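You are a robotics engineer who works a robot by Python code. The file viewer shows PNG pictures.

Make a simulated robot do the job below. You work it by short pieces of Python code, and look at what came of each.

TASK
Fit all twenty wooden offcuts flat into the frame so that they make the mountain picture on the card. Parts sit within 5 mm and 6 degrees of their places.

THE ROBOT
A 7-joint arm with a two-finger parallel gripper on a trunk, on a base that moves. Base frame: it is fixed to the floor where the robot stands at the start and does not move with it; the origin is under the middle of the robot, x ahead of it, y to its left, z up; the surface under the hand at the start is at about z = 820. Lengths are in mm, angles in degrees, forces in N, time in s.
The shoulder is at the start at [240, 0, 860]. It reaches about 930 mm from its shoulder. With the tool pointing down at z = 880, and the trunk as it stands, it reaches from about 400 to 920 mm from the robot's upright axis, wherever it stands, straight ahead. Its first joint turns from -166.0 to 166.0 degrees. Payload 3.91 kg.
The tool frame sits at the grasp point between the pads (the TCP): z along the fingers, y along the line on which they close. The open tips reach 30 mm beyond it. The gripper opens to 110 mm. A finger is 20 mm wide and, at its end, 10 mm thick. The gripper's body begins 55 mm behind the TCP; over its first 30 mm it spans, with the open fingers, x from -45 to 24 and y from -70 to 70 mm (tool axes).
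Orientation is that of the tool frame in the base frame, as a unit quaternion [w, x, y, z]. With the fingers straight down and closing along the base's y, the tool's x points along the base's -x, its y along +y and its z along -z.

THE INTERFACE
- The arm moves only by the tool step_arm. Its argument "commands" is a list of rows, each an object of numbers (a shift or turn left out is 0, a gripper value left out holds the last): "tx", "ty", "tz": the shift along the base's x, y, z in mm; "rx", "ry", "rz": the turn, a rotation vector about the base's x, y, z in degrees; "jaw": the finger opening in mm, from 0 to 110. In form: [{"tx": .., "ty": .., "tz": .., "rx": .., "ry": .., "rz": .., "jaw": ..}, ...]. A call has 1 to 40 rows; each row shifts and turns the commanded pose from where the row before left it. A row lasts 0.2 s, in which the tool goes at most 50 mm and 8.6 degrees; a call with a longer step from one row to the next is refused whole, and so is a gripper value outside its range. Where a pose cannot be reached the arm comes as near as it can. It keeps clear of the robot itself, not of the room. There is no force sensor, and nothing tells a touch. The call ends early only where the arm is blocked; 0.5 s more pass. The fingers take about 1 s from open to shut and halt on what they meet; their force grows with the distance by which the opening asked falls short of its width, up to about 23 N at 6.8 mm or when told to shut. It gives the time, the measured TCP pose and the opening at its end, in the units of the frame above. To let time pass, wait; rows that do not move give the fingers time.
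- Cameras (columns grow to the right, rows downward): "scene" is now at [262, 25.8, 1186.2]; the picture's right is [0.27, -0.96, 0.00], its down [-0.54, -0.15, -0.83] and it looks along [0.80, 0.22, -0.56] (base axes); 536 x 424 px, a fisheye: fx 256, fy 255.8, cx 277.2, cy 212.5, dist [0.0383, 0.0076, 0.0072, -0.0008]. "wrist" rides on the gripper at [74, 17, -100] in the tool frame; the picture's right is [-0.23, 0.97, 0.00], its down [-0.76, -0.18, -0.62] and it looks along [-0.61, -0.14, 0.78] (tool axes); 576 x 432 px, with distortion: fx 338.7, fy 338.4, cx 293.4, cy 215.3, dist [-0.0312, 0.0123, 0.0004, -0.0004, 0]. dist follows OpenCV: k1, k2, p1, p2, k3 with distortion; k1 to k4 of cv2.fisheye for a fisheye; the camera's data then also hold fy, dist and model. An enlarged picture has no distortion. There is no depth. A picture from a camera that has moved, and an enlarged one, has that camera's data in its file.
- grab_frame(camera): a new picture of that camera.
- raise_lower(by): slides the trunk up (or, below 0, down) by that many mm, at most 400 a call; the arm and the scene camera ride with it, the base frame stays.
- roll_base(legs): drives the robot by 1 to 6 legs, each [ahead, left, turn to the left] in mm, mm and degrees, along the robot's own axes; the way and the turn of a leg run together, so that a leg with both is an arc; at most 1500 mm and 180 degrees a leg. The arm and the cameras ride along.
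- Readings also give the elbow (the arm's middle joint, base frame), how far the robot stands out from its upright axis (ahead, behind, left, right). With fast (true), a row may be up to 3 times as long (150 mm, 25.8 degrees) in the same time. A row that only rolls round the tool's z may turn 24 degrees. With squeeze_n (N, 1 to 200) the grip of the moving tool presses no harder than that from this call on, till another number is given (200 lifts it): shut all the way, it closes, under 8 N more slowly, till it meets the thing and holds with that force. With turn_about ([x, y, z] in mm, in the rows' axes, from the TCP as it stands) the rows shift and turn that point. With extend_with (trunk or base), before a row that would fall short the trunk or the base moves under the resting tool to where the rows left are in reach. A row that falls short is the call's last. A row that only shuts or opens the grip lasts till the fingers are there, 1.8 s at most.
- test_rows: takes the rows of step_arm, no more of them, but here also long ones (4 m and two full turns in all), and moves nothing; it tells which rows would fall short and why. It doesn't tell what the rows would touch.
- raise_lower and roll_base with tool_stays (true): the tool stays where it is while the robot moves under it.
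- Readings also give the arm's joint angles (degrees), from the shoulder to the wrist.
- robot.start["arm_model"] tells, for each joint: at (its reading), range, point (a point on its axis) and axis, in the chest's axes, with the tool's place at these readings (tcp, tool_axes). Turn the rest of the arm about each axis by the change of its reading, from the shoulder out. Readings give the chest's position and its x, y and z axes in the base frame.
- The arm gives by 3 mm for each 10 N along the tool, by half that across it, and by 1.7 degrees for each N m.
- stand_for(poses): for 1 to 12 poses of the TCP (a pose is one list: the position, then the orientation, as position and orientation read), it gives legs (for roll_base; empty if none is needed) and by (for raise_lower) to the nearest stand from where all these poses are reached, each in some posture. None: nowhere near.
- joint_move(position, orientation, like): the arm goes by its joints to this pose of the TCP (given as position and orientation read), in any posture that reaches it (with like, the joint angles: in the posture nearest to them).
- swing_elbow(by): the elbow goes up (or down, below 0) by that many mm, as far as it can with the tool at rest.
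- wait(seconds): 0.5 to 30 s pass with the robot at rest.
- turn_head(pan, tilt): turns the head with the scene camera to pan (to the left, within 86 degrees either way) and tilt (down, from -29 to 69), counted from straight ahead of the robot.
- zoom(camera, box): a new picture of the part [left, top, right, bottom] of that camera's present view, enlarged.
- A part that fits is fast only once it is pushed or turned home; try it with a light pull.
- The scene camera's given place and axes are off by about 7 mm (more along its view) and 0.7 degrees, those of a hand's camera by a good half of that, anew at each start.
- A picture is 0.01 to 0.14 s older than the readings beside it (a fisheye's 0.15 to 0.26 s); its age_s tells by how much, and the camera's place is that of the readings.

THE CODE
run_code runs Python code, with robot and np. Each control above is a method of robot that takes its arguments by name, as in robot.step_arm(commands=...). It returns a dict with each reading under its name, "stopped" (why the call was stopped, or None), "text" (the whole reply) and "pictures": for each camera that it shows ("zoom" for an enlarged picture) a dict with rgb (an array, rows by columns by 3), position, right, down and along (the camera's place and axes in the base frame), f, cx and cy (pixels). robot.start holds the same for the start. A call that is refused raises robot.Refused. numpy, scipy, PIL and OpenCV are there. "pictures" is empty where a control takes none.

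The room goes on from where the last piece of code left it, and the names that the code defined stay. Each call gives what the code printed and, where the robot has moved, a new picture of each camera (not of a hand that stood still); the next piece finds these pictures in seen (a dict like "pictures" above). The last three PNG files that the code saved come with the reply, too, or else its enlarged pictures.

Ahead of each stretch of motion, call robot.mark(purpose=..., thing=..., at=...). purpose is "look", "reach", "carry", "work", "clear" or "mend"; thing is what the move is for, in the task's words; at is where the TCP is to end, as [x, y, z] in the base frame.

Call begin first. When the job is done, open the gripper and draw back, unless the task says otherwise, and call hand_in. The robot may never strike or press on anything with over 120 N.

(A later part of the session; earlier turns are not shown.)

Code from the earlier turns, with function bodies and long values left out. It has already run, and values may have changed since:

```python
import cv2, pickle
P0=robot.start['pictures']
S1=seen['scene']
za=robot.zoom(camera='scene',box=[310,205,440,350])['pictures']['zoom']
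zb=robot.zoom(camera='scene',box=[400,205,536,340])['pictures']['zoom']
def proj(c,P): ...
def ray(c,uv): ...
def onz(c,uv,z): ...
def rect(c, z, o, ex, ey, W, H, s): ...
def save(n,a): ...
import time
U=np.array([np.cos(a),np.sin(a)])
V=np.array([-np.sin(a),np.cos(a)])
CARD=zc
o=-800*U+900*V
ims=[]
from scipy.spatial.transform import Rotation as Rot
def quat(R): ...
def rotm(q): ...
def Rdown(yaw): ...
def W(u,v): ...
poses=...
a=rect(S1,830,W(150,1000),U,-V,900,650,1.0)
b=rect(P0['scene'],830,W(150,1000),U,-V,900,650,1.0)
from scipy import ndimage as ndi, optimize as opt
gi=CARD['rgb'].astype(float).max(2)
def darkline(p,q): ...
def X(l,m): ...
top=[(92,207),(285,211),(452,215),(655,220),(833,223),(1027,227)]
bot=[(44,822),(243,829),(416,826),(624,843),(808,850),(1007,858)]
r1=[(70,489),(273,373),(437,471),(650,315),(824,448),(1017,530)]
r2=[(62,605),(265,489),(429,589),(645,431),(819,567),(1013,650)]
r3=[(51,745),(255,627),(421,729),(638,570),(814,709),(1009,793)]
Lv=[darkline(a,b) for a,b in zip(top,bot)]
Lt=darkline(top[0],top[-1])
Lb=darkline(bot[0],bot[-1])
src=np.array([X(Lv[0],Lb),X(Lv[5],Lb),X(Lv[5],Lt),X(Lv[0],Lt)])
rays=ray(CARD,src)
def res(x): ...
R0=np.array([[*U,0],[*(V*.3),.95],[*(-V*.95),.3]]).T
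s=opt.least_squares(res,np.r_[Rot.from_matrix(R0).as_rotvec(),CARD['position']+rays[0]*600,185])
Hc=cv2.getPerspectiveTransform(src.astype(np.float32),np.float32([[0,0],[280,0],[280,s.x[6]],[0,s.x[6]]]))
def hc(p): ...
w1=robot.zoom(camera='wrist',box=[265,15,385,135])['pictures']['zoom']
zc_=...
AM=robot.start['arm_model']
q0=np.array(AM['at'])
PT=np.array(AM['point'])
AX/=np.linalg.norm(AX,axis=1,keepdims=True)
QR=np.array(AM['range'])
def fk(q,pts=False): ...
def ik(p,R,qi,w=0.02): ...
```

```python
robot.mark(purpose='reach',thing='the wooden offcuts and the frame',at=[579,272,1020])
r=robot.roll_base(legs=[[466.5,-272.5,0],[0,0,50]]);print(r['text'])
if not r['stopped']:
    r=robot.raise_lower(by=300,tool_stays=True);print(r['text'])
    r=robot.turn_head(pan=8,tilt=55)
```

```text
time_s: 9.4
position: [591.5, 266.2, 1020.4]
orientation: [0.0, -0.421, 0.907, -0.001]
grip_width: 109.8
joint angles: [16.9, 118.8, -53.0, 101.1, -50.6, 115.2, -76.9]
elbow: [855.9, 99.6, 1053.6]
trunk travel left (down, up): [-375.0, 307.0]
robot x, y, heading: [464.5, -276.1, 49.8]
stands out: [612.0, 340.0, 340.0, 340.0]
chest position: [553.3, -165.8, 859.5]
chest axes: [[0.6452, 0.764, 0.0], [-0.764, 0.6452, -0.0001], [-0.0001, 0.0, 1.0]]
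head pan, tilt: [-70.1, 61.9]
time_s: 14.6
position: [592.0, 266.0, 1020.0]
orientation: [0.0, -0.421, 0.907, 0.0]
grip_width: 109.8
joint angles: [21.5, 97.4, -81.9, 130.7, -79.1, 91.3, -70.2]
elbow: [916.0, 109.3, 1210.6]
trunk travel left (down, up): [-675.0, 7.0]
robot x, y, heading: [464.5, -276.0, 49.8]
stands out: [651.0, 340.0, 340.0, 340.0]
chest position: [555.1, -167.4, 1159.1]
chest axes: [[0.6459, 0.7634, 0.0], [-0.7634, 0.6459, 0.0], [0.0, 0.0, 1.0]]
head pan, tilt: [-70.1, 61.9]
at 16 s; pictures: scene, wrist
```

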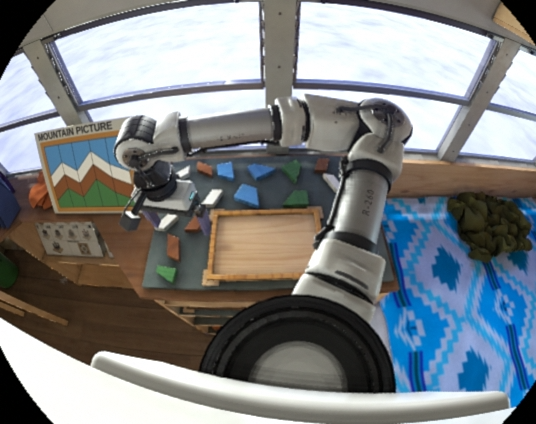

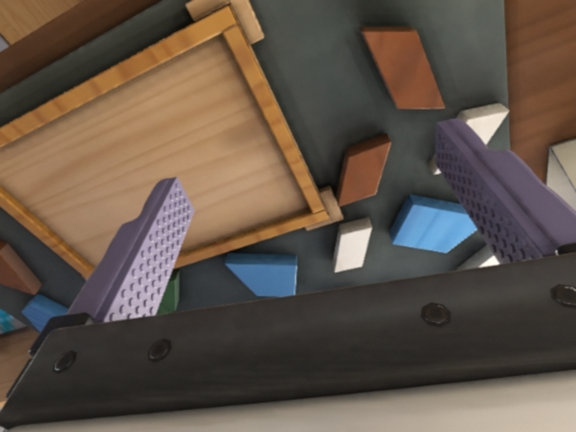

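```python
import os
VIEWS={}
def state():
    r=robot.test_rows(commands=[{'tx':0}]);return r
def tiles(cam,box,nx,ny,ov=6):
    l,t,r,b=box;w=(r-l)/nx;h=(b-t)/ny;out=[]
    Wd,Hd=(536,424) if cam=='scene' else (576,432)
    for j in range(ny):
        for i in range(nx):
            bx=[max(0,l+i*w-ov),max(0,t+j*h-ov),min(Wd,l+(i+1)*w+ov),min(Hd,t+(j+1)*h+ov)]
            out.append(robot.zoom(camera=cam,box=[int(round(x)) for x in bx])['pictures']['zoom'])
    return out
def mkview(name,cam,box,nx,ny):
    ts=tiles(cam,box,nx,ny)
    v={'cam':cam,'tiles':ts,'position':ts[0]['position'],'A':np.array([ts[0]['right'],ts[0]['down'],ts[0]['along']])}
    u_,s_,vt=np.linalg.svd(v['A']);v['A']=u_@vt
    VIEWS[name]=v;return v
CAL={'scene':np.zeros(6),'wrist':np.zeros(6)}
def campose(v,cal=None,d=None):
    c=(cal or CAL)[v['cam']]+(v.get('d',0) if d is None else d)
    return v['position']+c[:3]@v['A'], Rot.from_rotvec(np.radians(c[3:])).as_matrix().T@v['A']
def nproj(v,P,cal=None,d=None):
    p,A=campose(v,cal,d);q=(np.asarray(P,float)-p)@A.T;return q[...,:2]/np.maximum(q[...,2:],1e-3)
def nback(v,xy,z):
    p,A=campose(v);xy=np.asarray(xy,float).reshape(-1,2);d=np.c_[xy,np.ones(len(xy))]@A;return p+d*((z-p[2])/d[:,2])[:,None]
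def nsamp(v,xy):
    sh=xy.shape[:-1];xy=xy.reshape(-1,2);out=np.full((len(xy),3),np.nan,np.float32);best=np.full(len(xy),1.0)
    for t in v['tiles']:
        H,Wd=t['rgb'].shape[:2];x=t['cx']+t['f']*xy[:,0];y=t['cy']+t['f']*xy[:,1]
        m=np.minimum(np.minimum(x,Wd-1-x),np.minimum(y,H-1-y));k=m>best
        if k.any():
            for ch in range(3): out[k,ch]=ndi.map_coordinates(t['rgb'][...,ch],[y[k],x[k]],order=1,output=np.float32)
            best[k]=m[k]
    return out.reshape(*sh,3)
def T3(u,v,z):
    u=np.asarray(u,float);v=np.asarray(v,float);return np.stack([u*U[0]+v*V[0],u*U[1]+v*V[1],z+0*u],-1)
def UV(P): P=np.asarray(P);return np.stack([P[...,:2]@U,P[...,:2]@V],-1)
def top(v,z,u0,u1,v0,v1,s):
    I,J=np.meshgrid(np.arange(int((u1-u0)*s)),np.arange(int((v1-v0)*s)))
    return np.nan_to_num(nsamp(v,nproj(v,T3(u0+I/s,v1-J/s,z)))).astype(np.uint8)
s3=mkview('s3','scene',[140,150,400,298],4,2)
w3=mkview('w3','wrist',[0,0,560,320],4,3)
print([round(t['f']) for t in s3['tiles']],[round(t['f']) for t in w3['tiles']],s3['position'])
save('a.png',top(s3,836,200,940,410,950,2));save('b.png',top(w3,836,200,940,410,950,2))
```

```text
[1421, 1522, 1539, 1449, 1377, 1486, 1500, 1405] [1263, 1264, 1265, 1243, 1226, 1237, 1238, 1226, 1217, 1227, 1229, 1217] [ 614.9  -79.5 1452.5]
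at 16 s; pictures: a.png, b.png
```

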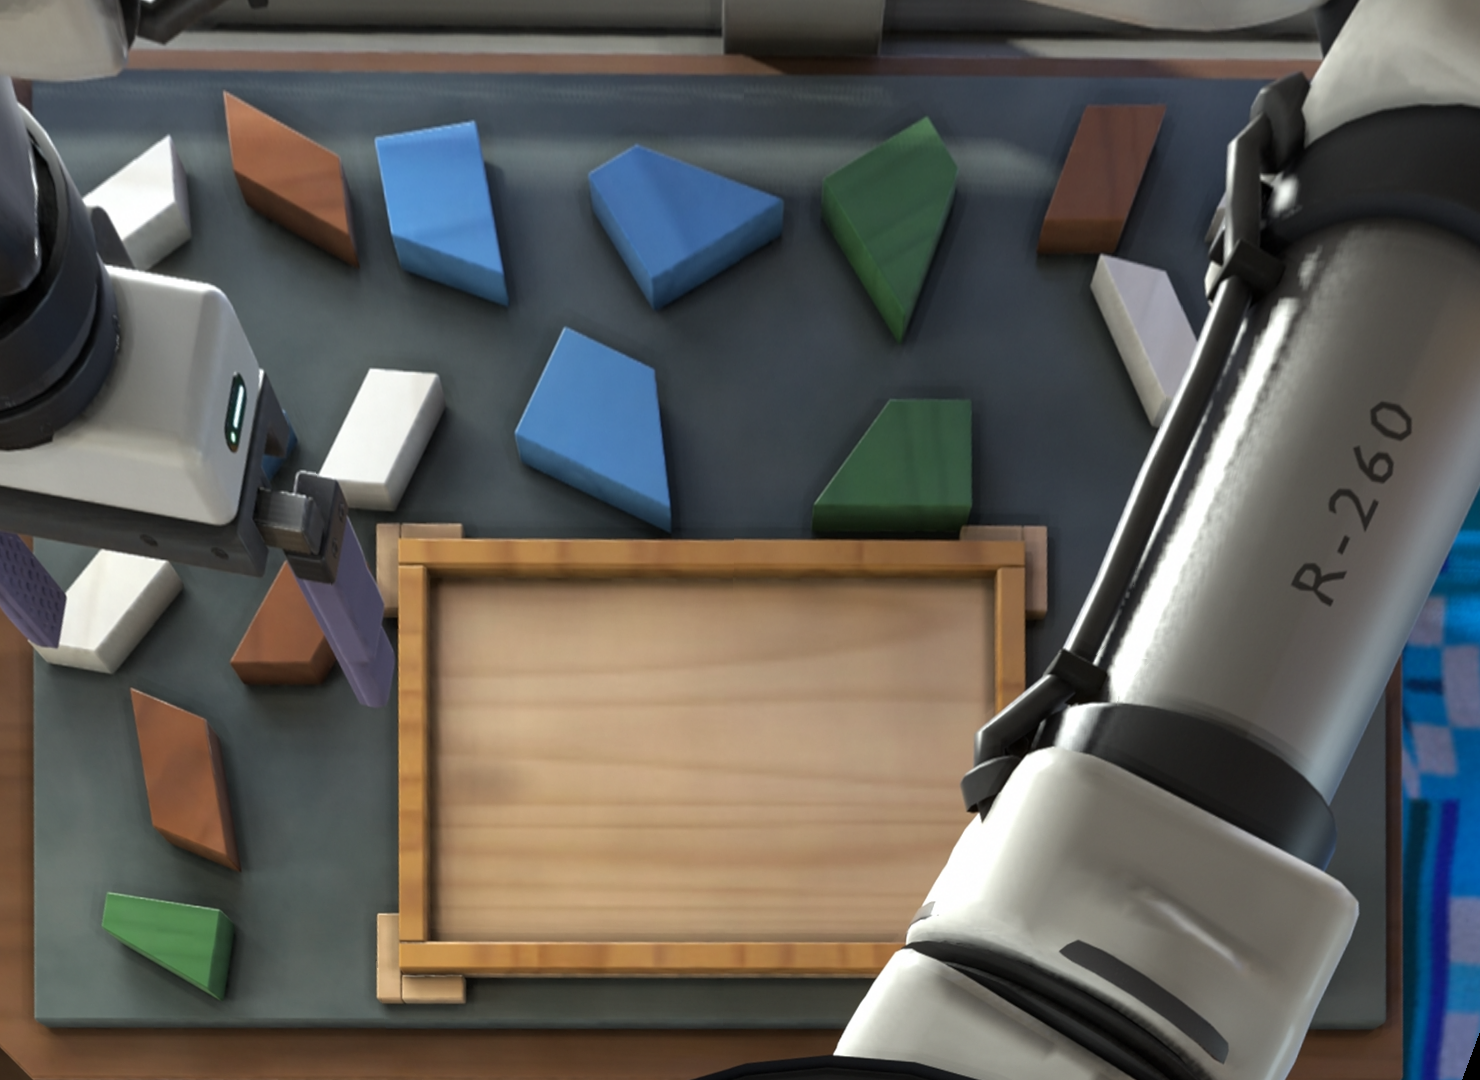

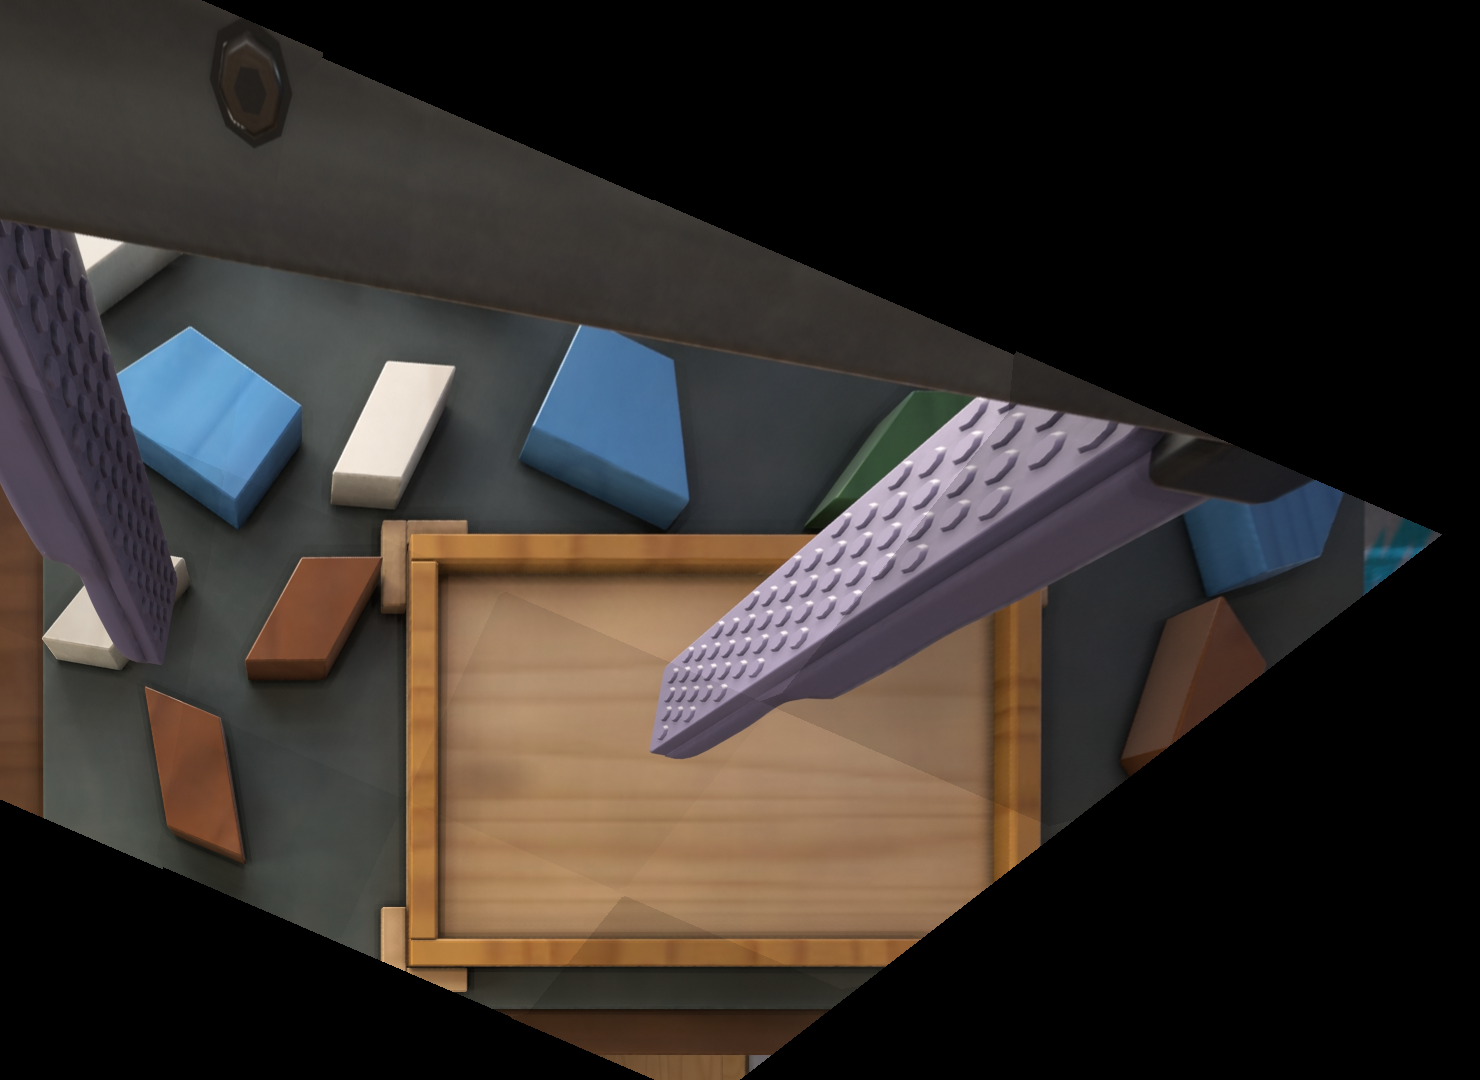

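```python
XB=np.array([0,58.85,109.6,170.4,223.1,280.]);YG=np.array([22.2,58.6,30.3,78.9,40.5,18.2]);HH=182.5
LV=[np.zeros(6),YG,YG+40.45,YG+75.25,np.full(6,HH)]
SH={}
for j,cn in enumerate('GRWB'):
    for i in range(5):
        SH[f'{cn}{i+1}']=np.array([[XB[i],LV[j][i]],[XB[i+1],LV[j][i+1]],[XB[i+1],LV[j+1][i+1]],[XB[i],LV[j+1][i]]])
def cen(p):
    q=np.roll(p,-1,0);c=p[:,0]*q[:,1]-q[:,0]*p[:,1];return ((p+q)*c[:,None]).sum(0)/(3*c.sum())
CEN={k:cen(p) for k,p in SH.items()}
def R2(a): a=np.radians(a);return np.array([[np.cos(a),-np.sin(a)],[np.sin(a),np.cos(a)]])
def match(col,pts):
    pts=np.array(pts,float);q=np.roll(pts,-1,0)
    if (pts[:,0]*q[:,1]-q[:,0]*pts[:,1]).sum()<0: pts=pts[::-1]
    out=[]
    for k in SH:
        if k[0]!=col: continue
        for mir in (0,1):
            p=SH[k]-CEN[k]
            if mir: p=(p*[-1,1])[::-1]
            for sft in range(4):
                t=np.roll(pts,sft,0);a=p-p.mean(0);b=t-t.mean(0)
                th=np.degrees(np.arctan2((a[:,0]*b[:,1]-a[:,1]*b[:,0]).sum(),(a*b).sum()))
                e=np.sqrt(((a@R2(th).T-b)**2).sum(1).mean());c=t.mean(0)-R2(th)@p.mean(0)
                out.append((round(e,1),k,mir,np.r_[c,th].round(1)))
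    out.sort(key=lambda x:x[0]);res=[]
    for o_ in out:
        if (o_[1],o_[2]) not in [(x[1],x[2]) for x in res]: res.append(o_)
    return res[:3]
cl=[('R',[(224,92),(340,157),(347,232),(232,170)]),('B',[(376,139),(475,121),(500,278),(390,236)]),('B',[(589,175),(637,145),(783,199),(652,279)]),
('G',[(823,179),(928,117),(958,166),(902,313)]),('R',[(1087,104),(1166,105),(1122,223),(1043,221)]),('W',[(1101,254),(1164,270),(1225,412),(1162,396)]),
('W',[(370,369),(438,374),(386,484),(319,480)]),('B',[(566,327),(655,369),(669,504),(515,431)]),('G',[(889,399),(971,400),(970,508),(813,505)]),
('R',[(133,689),(207,719),(223,854),(150,824)]),('G',[(108,893),(220,909),(210,988),(102,926)]),('R',[(231,660),(289,562),(368,563),(310,662)]),
('W',[(33,643),(103,551),(170,561),(100,652)]),('W',[(170,136),(172,205),(85,267),(84,198)]),('B',[(180,332),(291,411),(233,503),(90,398)])]
PO={}
for c,p in cl:
    m=match(c,[(200+i/2,950-j/2) for i,j in p]);print(m)
    if m[0][2]==0: PO[m[0][1]]=m[0][3]
print(sorted(PO))
```

```text
[(np.float64(1.2), 'R4', 0, array([342.9, 868.6,   6.8])), (np.float64(2.1), 'R1', 1, array([ 342.9,  868.6, -176.4])), (np.float64(4.3), 'R2', 0, array([342.9, 868.6,   1.9]))]
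[(np.float64(0.9), 'B2', 0, array([419.6, 853. ,   8.9])), (np.float64(5.0), 'B1', 1, array([420.4, 852.9,   9.6])), (np.float64(7.8), 'B5', 0, array([419. , 853.2,   7.2]))]
[(np.float64(0.2), 'B3', 0, array([536.7, 847.2, 121.3])), (np.float64(5.9), 'B4', 1, array([535.6, 847.9, 122.3])), (np.float64(8.2), 'B1', 0, array([534.8, 848.5, 123.6]))]
[(np.float64(0.7), 'G3', 0, array([ 648.4,  849.3, -149.4])), (np.float64(6.5), 'G4', 1, array([ 649.5,  850.8, -148.5])), (np.float64(7.7), 'G1', 0, array([ 648.4,  849.6, -146.6]))]
[(np.float64(1.1), 'R5', 0, array([752.2, 868.4, -89.7])), (np.float64(3.7), 'R2', 0, array([752.2, 868.4, -84.3])), (np.float64(4.9), 'R1', 1, array([752.2, 868.4,  97.9]))]
[(np.float64(1.2), 'W3', 0, array([ 781.5,  783.5, -105.2])), (np.float64(4.5), 'W1', 0, array([781.5, 783.5, -99.5])), (np.float64(6.2), 'W4', 1, array([781.5, 783.5,  76.9]))]
[(np.float64(0.5), 'W5', 0, array([389.1, 736.6, -93.6])), (np.float64(2.6), 'W2', 0, array([389.1, 736.6, -87.8])), (np.float64(4.5), 'W4', 0, array([389.1, 736.6, -82.3]))]
[(np.float64(0.7), 'B1', 0, array([500.2, 743.4,  64.4])), (np.float64(4.9), 'B2', 1, array([500.3, 744.2,  65.1])), (np.float64(6.8), 'B5', 1, array([500.3, 744.8,  66.8]))]
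[(np.float64(0.6), 'G4', 0, array([654.3, 720.7,  89.5])), (np.float64(5.8), 'G3', 1, array([653.6, 719. ,  90.5])), (np.float64(8.3), 'G2', 0, array([654.5, 720.8,  87.4]))]
[(np.float64(1.1), 'R1', 0, array([ 289.1,  564.2, -114.1])), (np.float64(2.5), 'R4', 1, array([289.1, 564.2,  62.7])), (np.float64(4.2), 'R5', 1, array([289.1, 564.2,  73.4]))]
[(np.float64(0.7), 'G5', 0, array([283.5, 484.3, 171.7])), (np.float64(5.5), 'G5', 1, array([283.6, 484.6, -25.6])), (np.float64(7.3), 'G1', 1, array([284.3, 483.8, 176.2]))]
[(np.float64(0.7), 'R2', 0, array([349.8, 644.1,  88.7])), (np.float64(3.1), 'R5', 0, array([349.8, 644.1,  83.4])), (np.float64(4.5), 'R4', 0, array([349.8, 644.1,  93.6]))]
[(np.float64(0.6), 'W2', 0, array([250.8, 649.1,  81.8])), (np.float64(2.8), 'W5', 0, array([250.8, 649.1,  76. ])), (np.float64(4.2), 'W4', 0, array([250.8, 649.1,  87.1]))]
[(np.float64(2.8), 'W2', 1, array([263.9, 849.2,   5. ])), (np.float64(5.2), 'W5', 1, array([263.9, 849.2,  10.7])), (np.float64(6.0), 'W4', 1, array([263.9, 849.2,  -0. ]))]
[(np.float64(2.6), 'B5', 0, array([ 298.3,  743.5, -124.7])), (np.float64(7.5), 'B5', 1, array([298.5, 743.3,  47.9])), (np.float64(8.7), 'B2', 0, array([ 297.8,  743.2, -123. ]))]
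['B1', 'B2', 'B3', 'B5', 'G3', 'G4', 'G5', 'R1', 'R2', 'R4', 'R5', 'W2', 'W3', 'W5']
at 16 s; pictures: none, as the robot has not moved
```

```python
PO['W1']=np.array([255.,843.,2.])
G=dict(z0=820.,h=20.,s=1.0,dl=0.3,r=0.6,fu=556.,fv=573.,fa=0.,FW=285.,FH=188.,ww=14.,zf=836.,zb=826.,rf=0.6)
def inset(p,d):
    e=np.roll(p,-1,0)-p;e/=np.linalg.norm(e,axis=1,keepdims=True);n=np.c_[e[:,1],-e[:,0]];m=np.roll(n,1,0)
    return p-d*(n+m)/(1+(n*m).sum(1))[:,None]
def shape(k,g=None,extra=0):
    g=g or G;return inset((SH[k]-CEN[k])*g['s'],g['dl']+extra)
def verts(k,po,g,zbase,extra=0):
    # po: (u,v,theta) flat on zbase, or (u,v,theta,dz,tilt u,tilt v)
    p=shape(k,g,extra)@R2(po[2]).T;h=g['h']
    P=np.r_[np.c_[p,np.full(4,-h/2+extra)],np.c_[p,np.full(4,h/2-extra)]]
    dz=0
    if len(po)>3: P=P@Rot.from_rotvec(np.radians([po[4],po[5],0])).as_matrix().T;dz=po[3]
    P=P+[po[0],po[1],zbase+h/2+dz]
    return T3(P[:,0],P[:,1],P[:,2])
ZU=np.array([0,0,1.])
def piece_edges(k,po,g,zbase):
    P=verts(k,po,g,zbase,g['r']);E=[];up=P[4]-P[0];up/=np.linalg.norm(up)
    e=np.roll(P[:4],-1,0)-P[:4];e/=np.linalg.norm(e,axis=1,keepdims=True);N=np.cross(e,up)
    for i in range(4):
        j=(i+1)%4
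        E.append((P[4+i],P[4+j],up,N[i],g['r']));E.append((P[i],P[j],-up,N[i],g['r']));E.append((P[i],P[4+i],N[i-1],N[i],g['r']))
    return E
def fpt(x,y,z,g=None):
    g=g or G;p=np.stack([np.asarray(x,float),np.asarray(y,float)],-1)@R2(g['fa']).T;return T3(p[...,0]+g['fu'],p[...,1]+g['fv'],z)
CS=np.array([[-1,-1],[1,-1],[1,1],[-1,1.]])
def frame_edges(g):
    E=[];r=g['rf']
    for off,sg in ((r,-1),(g['ww']-r,1)):
        c=CS*[g['FW']/2+off,g['FH']/2+off];P=fpt(c[:,0],c[:,1],g['zf']-r,g)
        for i in range(4):
            j=(i+1)%4;e=P[j]-P[i];e/=np.linalg.norm(e);E.append((P[i],P[j],ZU,sg*np.cross(e,ZU),r))
    return E
def hit(p,Q,P):
    # do the segments p->Q pass through the convex prism P (8 verts)?
    up=P[4]-P[0];up/=np.linalg.norm(up);e=np.roll(P[:4],-1,0)-P[:4];N=np.cross(e,up);N=np.r_[N/np.linalg.norm(N,axis=1,keepdims=True),[up],[-up]];O=np.r_[P[:4],[P[4]],[P[0]]]
    a=((O-p)*N).sum(1);b=(Q-p)@N.T;b=np.where(abs(b)<1e-9,1e-9,b);t=a/b
    t0=np.where(b<0,t,-1e9).max(1);t1=np.where(b>0,t,1e9).min(1);return (t0<t1)&(t0<0.999)
def colcls(c):
    r,g,b=c[...,0],c[...,1],c[...,2];m=np.maximum(np.maximum(r,g),b)+1e-3;mn=np.minimum(np.minimum(r,g),b)
    return {'G':(g>1.12*r)&(g>1.12*b),'B':(b>1.55*r)&(b>1.1*g),'R':(r>1.25*g)&(r>1.35*b),'W':((m-mn)/m<.3)&(m>70)&(b<1.13*g+3)&(r>.9*g),'F':(r>1.15*g)&(r>1.7*b),'P':(b>1.1*g)&(r>1.02*g)&(b>r)}
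def find_edge(v,E,col,win,occ=(),step=2.0,end=2.5,thr=4,d=None):
    A,B,n1,n2,r=E;p,Ax=campose(v,d=d);L=np.linalg.norm(B-A)
    if L<2*end+2: return None
    t=np.arange(end,L-end,step)/L;Q=A+t[:,None]*(B-A);m=np.cross(B-A,A-p);m/=np.linalg.norm(m)
    if m@(n1+n2)<0:m=-m
    Q=Q+r*m;ok=np.ones(len(Q),bool)
    for P in occ: ok&=~hit(p,Q+m*min(win,1.5),P)
    Q=Q[ok]
    if len(Q)<3: return None
    ds=0.05 if win<2.1 else 0.1;s=np.arange(-win-1.2,win+1.2+1e-6,ds);e=(B-A)/L
    S=Q[:,None,:]+s[None,:,None]*m
    C=sum(nsamp(v,nproj(v,S+e*o_,d=d)) for o_ in (-.5,0,.5))/3
    pix=np.linalg.norm(Q.mean(0)-p)/v['tiles'][0]['f']
    g_=ndi.gaussian_filter1d(np.sqrt(C+5)*16,max(0.15,0.8*pix)/ds,axis=1,order=1)/ds;g_=np.linalg.norm(g_,axis=2);k=int(1.2/ds)
    cc=colcls(C);ins=np.roll(cc[col],int(max(0.7,2*pix)/ds),1)&~np.roll(cc['P'],-int(1.0/ds),1)
    g_=np.nan_to_num(g_)*ins;g_[:,:k]=0;g_[:,-k:]=0
    i=g_.argmax(1);st=g_.max(1);ok=(st>thr*4)&(i>k)&(i<len(s)-k-1)&np.isfinite(C).all((1,2))
    if ok.sum()<3: return None
    Q=Q[ok];si=s[i[ok]];x=(Q-A)@e
    best=None;tol=max(0.15,0.7*pix)
    for a in range(0,len(x),max(1,len(x)//8)):
        for b in range(a+2,len(x),max(1,len(x)//8)):
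            sl=(si[b]-si[a])/(x[b]-x[a])
            if abs(sl)>0.05+win/40: continue
            inl=abs(si-si[a]-sl*(x-x[a]))<tol
            if best is None or inl.sum()>best.sum(): best=inl
    if best is None or best.sum()<max(3,0.45*len(x)): return None
    return nproj(v,Q[best]+si[best,None]*m,d=d)
def eres(p,Ax,E,xy):
    A,B,n1,n2,r=E;dd=np.c_[xy,np.ones(len(xy))]@Ax;m=np.cross(B-A,dd);m/=np.linalg.norm(m,axis=1,keepdims=True);m*=np.sign(m@(n1+n2))[:,None]
    return m@(p-A)-r
def sil(p,E):
    w=p-(E[0]+E[1])/2;w/=np.linalg.norm(w);a,b=w@E[2],w@E[3];return a*b<0
def frame_boxes(g=None):
    g=g or G;a,b,w=g['FW']/2,g['FH']/2,g['ww'];out=[]
    for x0,x1,y0,y1 in ((-a-w,a+w,-b-w,-b),(-a-w,a+w,b,b+w),(-a-w,-a,-b,b),(a,a+w,-b,b)):
        x=np.array([x0,x1,x1,x0]);y=np.array([y0,y0,y1,y1]);out.append(np.r_[fpt(x,y,g['z0'],g),fpt(x,y,g['zf'],g)])
    return out
def collect(vn,keys,win,frame=True):
    v=VIEWS[vn];p,_=campose(v);obs=[];PV={k:verts(k,PO[k],G,G['z0']) for k in PO}
    for k in keys:
        occ=[PV[j] for j in PO if j!=k and np.linalg.norm(PO[j][:2]-PO[k][:2])<130]+frame_boxes()
        for i,E in enumerate(piece_edges(k,PO[k],G,G['z0'])):
            if sil(p,E):
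                xy=find_edge(v,E,k[0],win,occ)
                if xy is not None: obs.append((vn,k,i,xy))
    if frame:
        for i,E in enumerate(frame_edges(G)):
            if sil(p,E):
                xy=find_edge(v,E,'F',win,step=5,end=35 if i>3 else 5)
                if xy is not None: obs.append((vn,'F',i,xy))
    return obs
def fit(obs,gk,cams,vd=()):
    ks=sorted({o[1] for o in obs}-{'F'})
    x0=np.r_[[G[k] for k in gk],*[CAL[c] for c in cams],*[PO[k] for k in ks]]
    def un(x):
        g=dict(G);g.update(zip(gk,x));i=len(gk);cal=dict(CAL)
        for c in cams: cal[c]=x[i:i+6];i+=6
        return g,cal,{k:x[i+3*j:i+3*j+3] for j,k in enumerate(ks)}
    def f(x):
        g,cal,po=un(x);ED={k:piece_edges(k,po[k],g,g['z0']) for k in ks};ED['F']=frame_edges(g);cp={n:campose(VIEWS[n],cal) for n in {o[0] for o in obs}}
        r=[eres(*cp[n],ED[k][i],xy[[0,len(xy)//2,-1]])/0.2 for n,k,i,xy in obs]
        r+=[cal['scene']/[4,4,6,.5,.5,.5],cal['wrist']/[2,2,3,.3,.3,.3],[(g['r']-.6)/.2,(g['rf']-.6)/.2,(g['ww']-14)/1]]
        return np.concatenate(r)
    s=opt.least_squares(f,x0,loss='soft_l1',x_scale='jac',max_nfev=30);g,cal,po=un(s.x);G.update(g);CAL.update(cal);PO.update(po)
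    print('n',len(obs),'med',np.median(abs(s.fun))*.2,'p90',np.percentile(abs(s.fun),90)*.2);return s
def overlay(vn,obs,z,u0,u1,v0,v1,s):
    v=VIEWS[vn];a=top(v,z,u0,u1,v0,v1,s).copy()
    def px(xy): q=UV(nback(v,xy,z));return np.c_[(q[:,0]-u0)*s,(v1-q[:,1])*s]
    for E in [e for k in PO for e in piece_edges(k,PO[k],{**G,'r':0},G['z0'])]+frame_edges({**G,'rf':0}):
        q=(px(nproj(v,np.array(E[:2])))*16).round().astype(int);cv2.line(a,tuple(map(int,q[0])),tuple(map(int,q[1])),(255,255,0),1,cv2.LINE_AA,4)
    for o_ in obs:
        if o_[0]==vn:
            for q in px(o_[3]): cv2.circle(a,(int(q[0]+.5),int(q[1]+.5)),1,(255,0,255),-1)
    return a
t=time.time()
obs=collect('s3',list(PO),5);fit(obs,['h','fu','fv','fa','FW','FH'],[]);print(G)
obs=collect('s3',list(PO),2.5);fit(obs,['h','fu','fv','fa','FW','FH','s','dl','ww'],[]);print(G,time.time()-t)
ob2=collect('w3',list(PO),7)
save('a.png',overlay('s3',obs,838,200,940,410,950,2));save('b.png',overlay('w3',ob2,838,200,940,410,950,2))
```

```text
n 78 med 0.19965328507955737 p90 0.9770626696884404
{'z0': 820.0, 'h': np.float64(19.378777351686796), 's': 1.0, 'dl': 0.3, 'r': 0.6, 'fu': np.float64(555.7115844404111), 'fv': np.float64(573.0300346743542), 'fa': np.float64(-0.03396564589620281), 'FW': np.float64(285.6271994399025), 'FH': np.float64(187.37139950551975), 'ww': 14.0, 'zf': 836.0, 'zb': 826.0, 'rf': 0.6}
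n 79 med 0.14111156614422124 p90 0.5562889156711383
{'z0': 820.0, 'h': np.float64(18.26593544537357), 's': np.float64(1.0355458796257244), 'dl': np.float64(0.7031749783762332), 'r': 0.6, 'fu': np.float64(555.6696316180579), 'fv': np.float64(573.0028695454215), 'fa': np.float64(-0.04899338478741192), 'FW': np.float64(285.544386059608), 'FH': np.float64(187.3274920518378), 'ww': np.float64(13.99999963013766), 'zf': 836.0, 'zb': 826.0, 'rf': 0.6} 14.725948095321655
at 16 s; pictures: a.png, b.png
```

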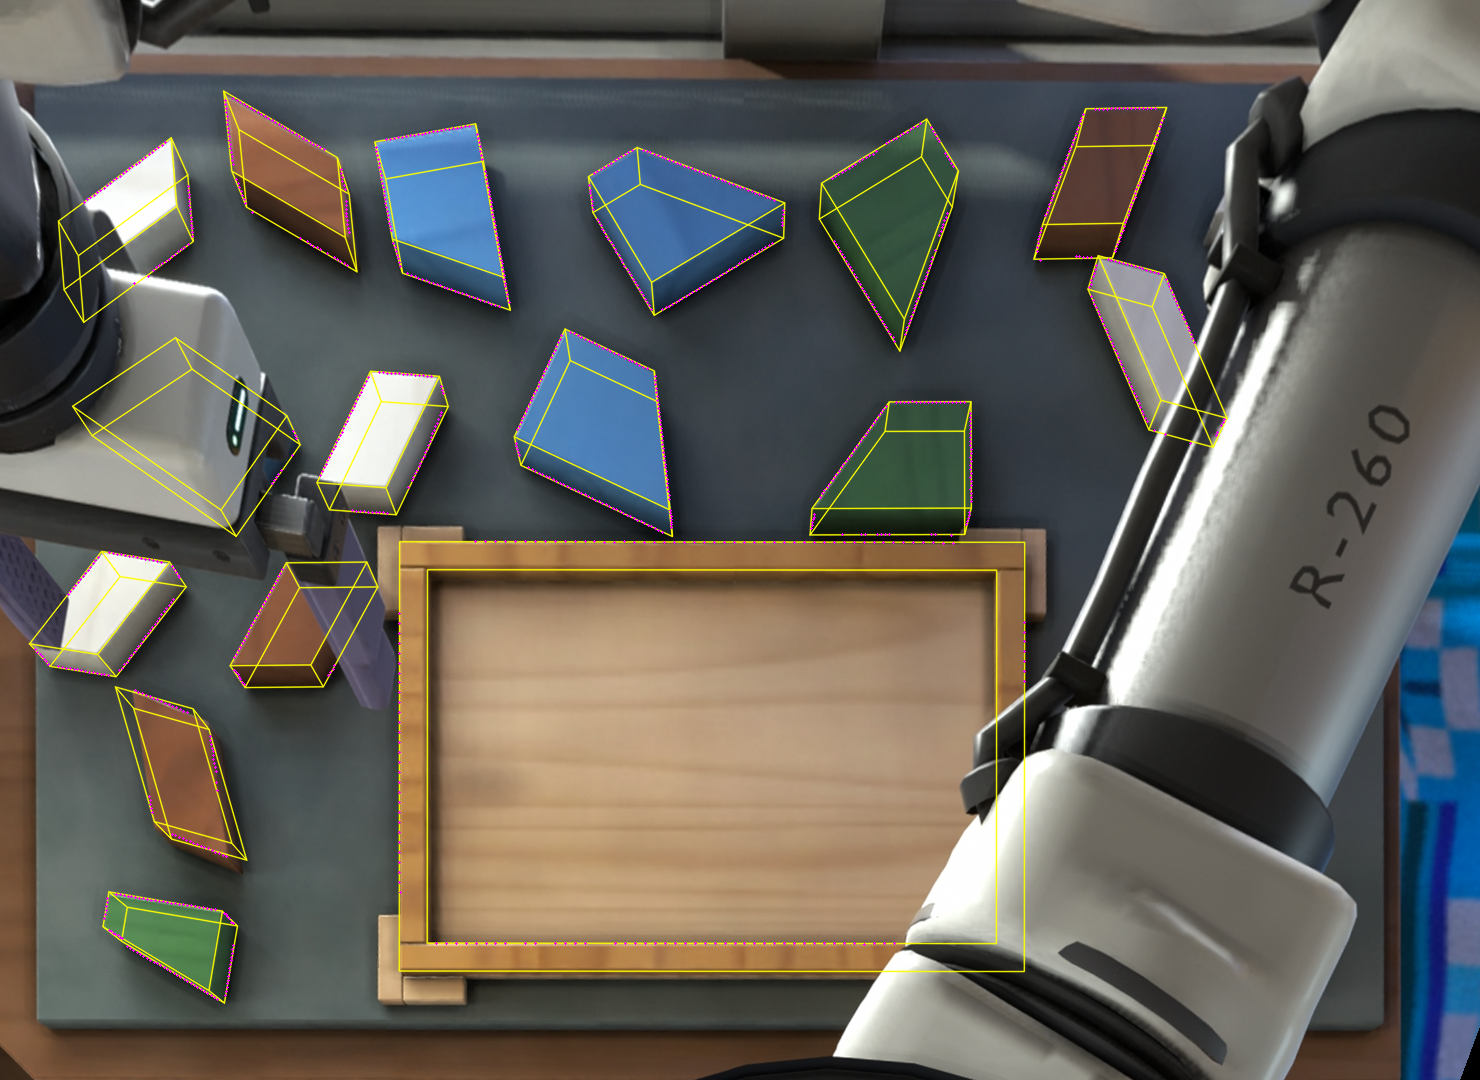

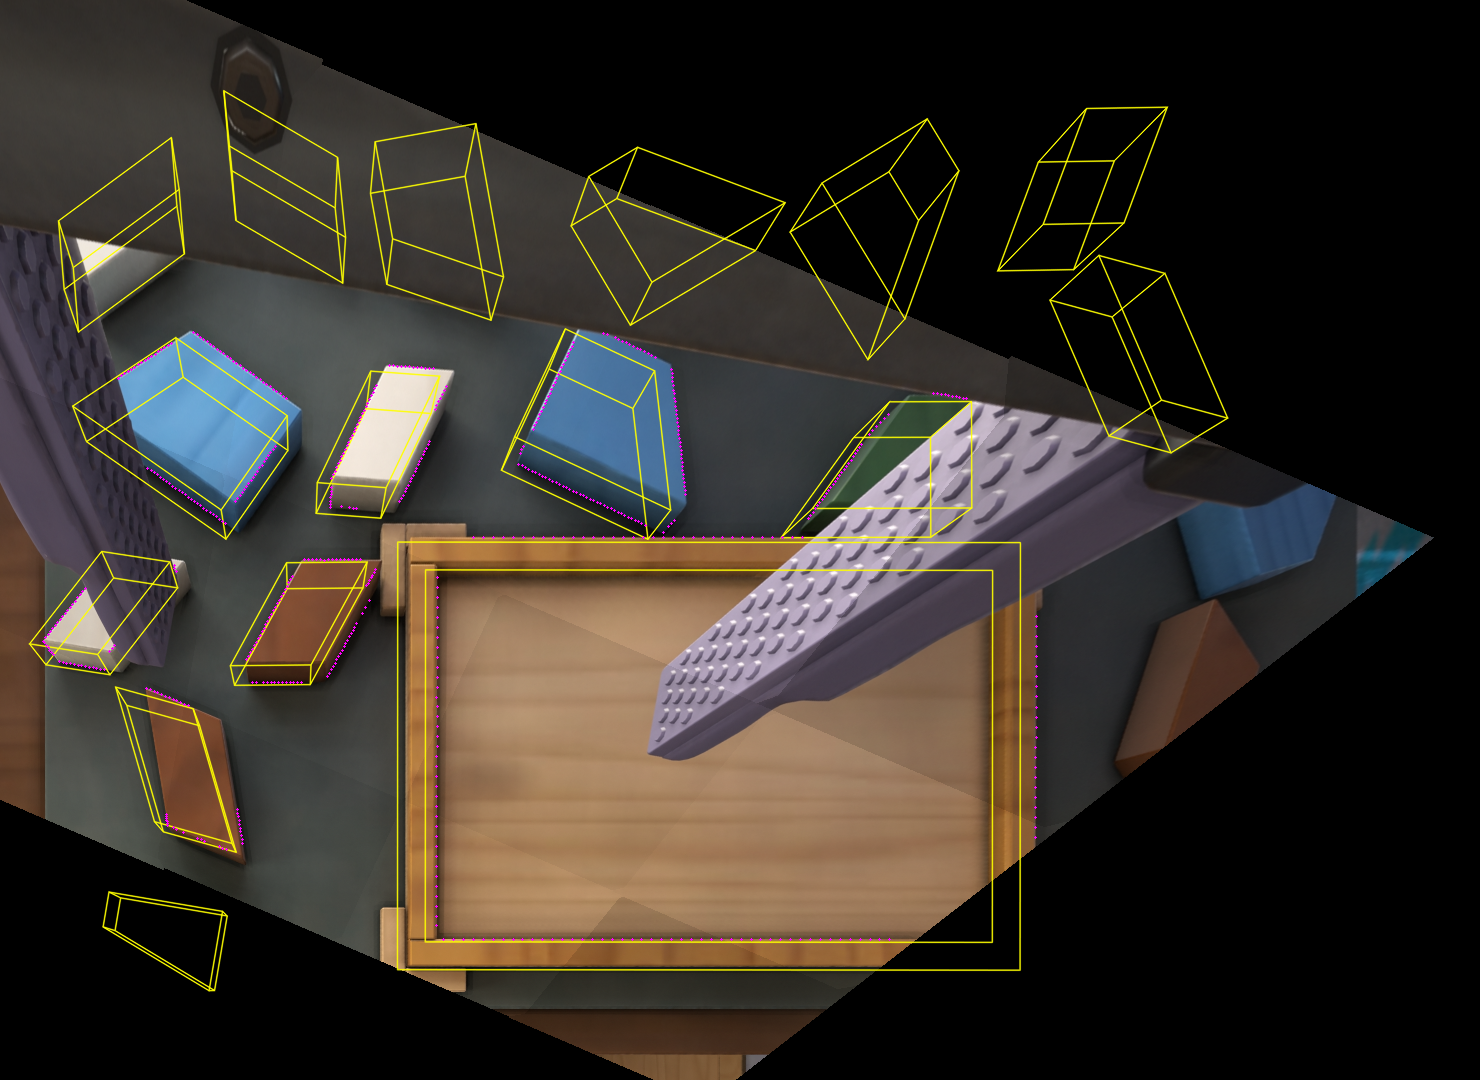

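```python
ALL=['h','fu','fv','fa','FW','FH','s','dl','ww','z0','zf','r','rf']
for k in PO: PO[k]=PO[k]+[6.5,2,0]
G['fu']+=6;G['fv']+=1.5
CAL['scene'][:3]=VIEWS['s3']['A']@T3(6.5,2,0)
PO['R1']=match('R',[(200+i/2,950-j/2) for i,j in [(146,688),(221,719),(243,862),(167,829)]])[0][3];print(match('R',[(200+i/2,950-j/2) for i,j in [(146,688),(221,719),(243,862),(167,829)]]))
for win in (4,2,1.2):
    obs=collect('s3',list(PO),win)+collect('w3',list(PO),win);s_=fit(obs,ALL,['scene','wrist'])
    print({k:round(float(x),3) for k,x in G.items()},CAL)
save('a.png',overlay('s3',obs,838,200,940,410,950,2));save('b.png',overlay('w3',obs,838,220,600,480,820,4))
```

```text
[(np.float64(1.4), 'R1', 0, array([ 297.1,  562.8, -113.1])), (np.float64(3.6), 'R4', 1, array([297.1, 562.8,  63.7])), (np.float64(3.8), 'R3', 0, array([ 297.1,  562.8, -118.4]))]
n 124 med 0.020406598137975365 p90 0.06843208544329447
{'z0': 1093.347, 'h': 1.707, 's': 0.097, 'dl': 0.069, 'r': 0.052, 'fu': 370.361, 'fv': 468.115, 'fa': 0.029, 'FW': 26.9, 'FH': 17.643, 'ww': 1.36, 'zf': 1094.876, 'zb': 826.0, 'rf': 0.603} {'scene': array([-2.07870102e+02,  1.62065603e+01,  3.54773808e+02,  1.29095472e-01,
        1.09425340e-01, -1.71292662e-01]), 'wrist': array([-0.85211732,  1.64473063, -0.93758596,  0.02750709, -0.06649203,
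       -0.03353354])}
n 1 med 0.07655807163866452 p90 4.3150386502016405
{'z0': 1093.347, 'h': 1.707, 's': 0.097, 'dl': 0.069, 'r': 0.065, 'fu': 369.967, 'fv': 468.115, 'fa': 0.034, 'FW': 1.111, 'FH': 17.643, 'ww': 5.448, 'zf': 1094.877, 'zb': 826.0, 'rf': 0.603} {'scene': array([-2.07847330e+02,  1.62067405e+01,  3.54772770e+02,  1.28894611e-01,
        1.09238256e-01, -1.70506978e-01]), 'wrist': array([-0.84913352,  1.63657102, -0.93453517,  0.02742484, -0.06628522,
       -0.03343287])}
n 0 med 5.489061200179594e-06 p90 2.2018771886376378e-05
{'z0': 1093.347, 'h': 1.707, 's': 0.097, 'dl': 0.069, 'r': 0.6, 'fu': 369.967, 'fv': 468.115, 'fa': 0.034, 'FW': 1.111, 'FH': 17.643, 'ww': 14.0, 'zf': 1094.877, 'zb': 826.0, 'rf': 0.6} {'scene': array([ 2.39079200e-05, -1.27095330e-04, -1.64671836e-04, -1.42624552e-05,
       -1.26166065e-05,  1.67280190e-05]), 'wrist': array([ 7.01807567e-05,  3.14174840e-05,  9.61604605e-05, -3.45412484e-06,
        7.63690680e-06,  4.17417876e-06])}
at 16 s; pictures: a.png, b.png
```

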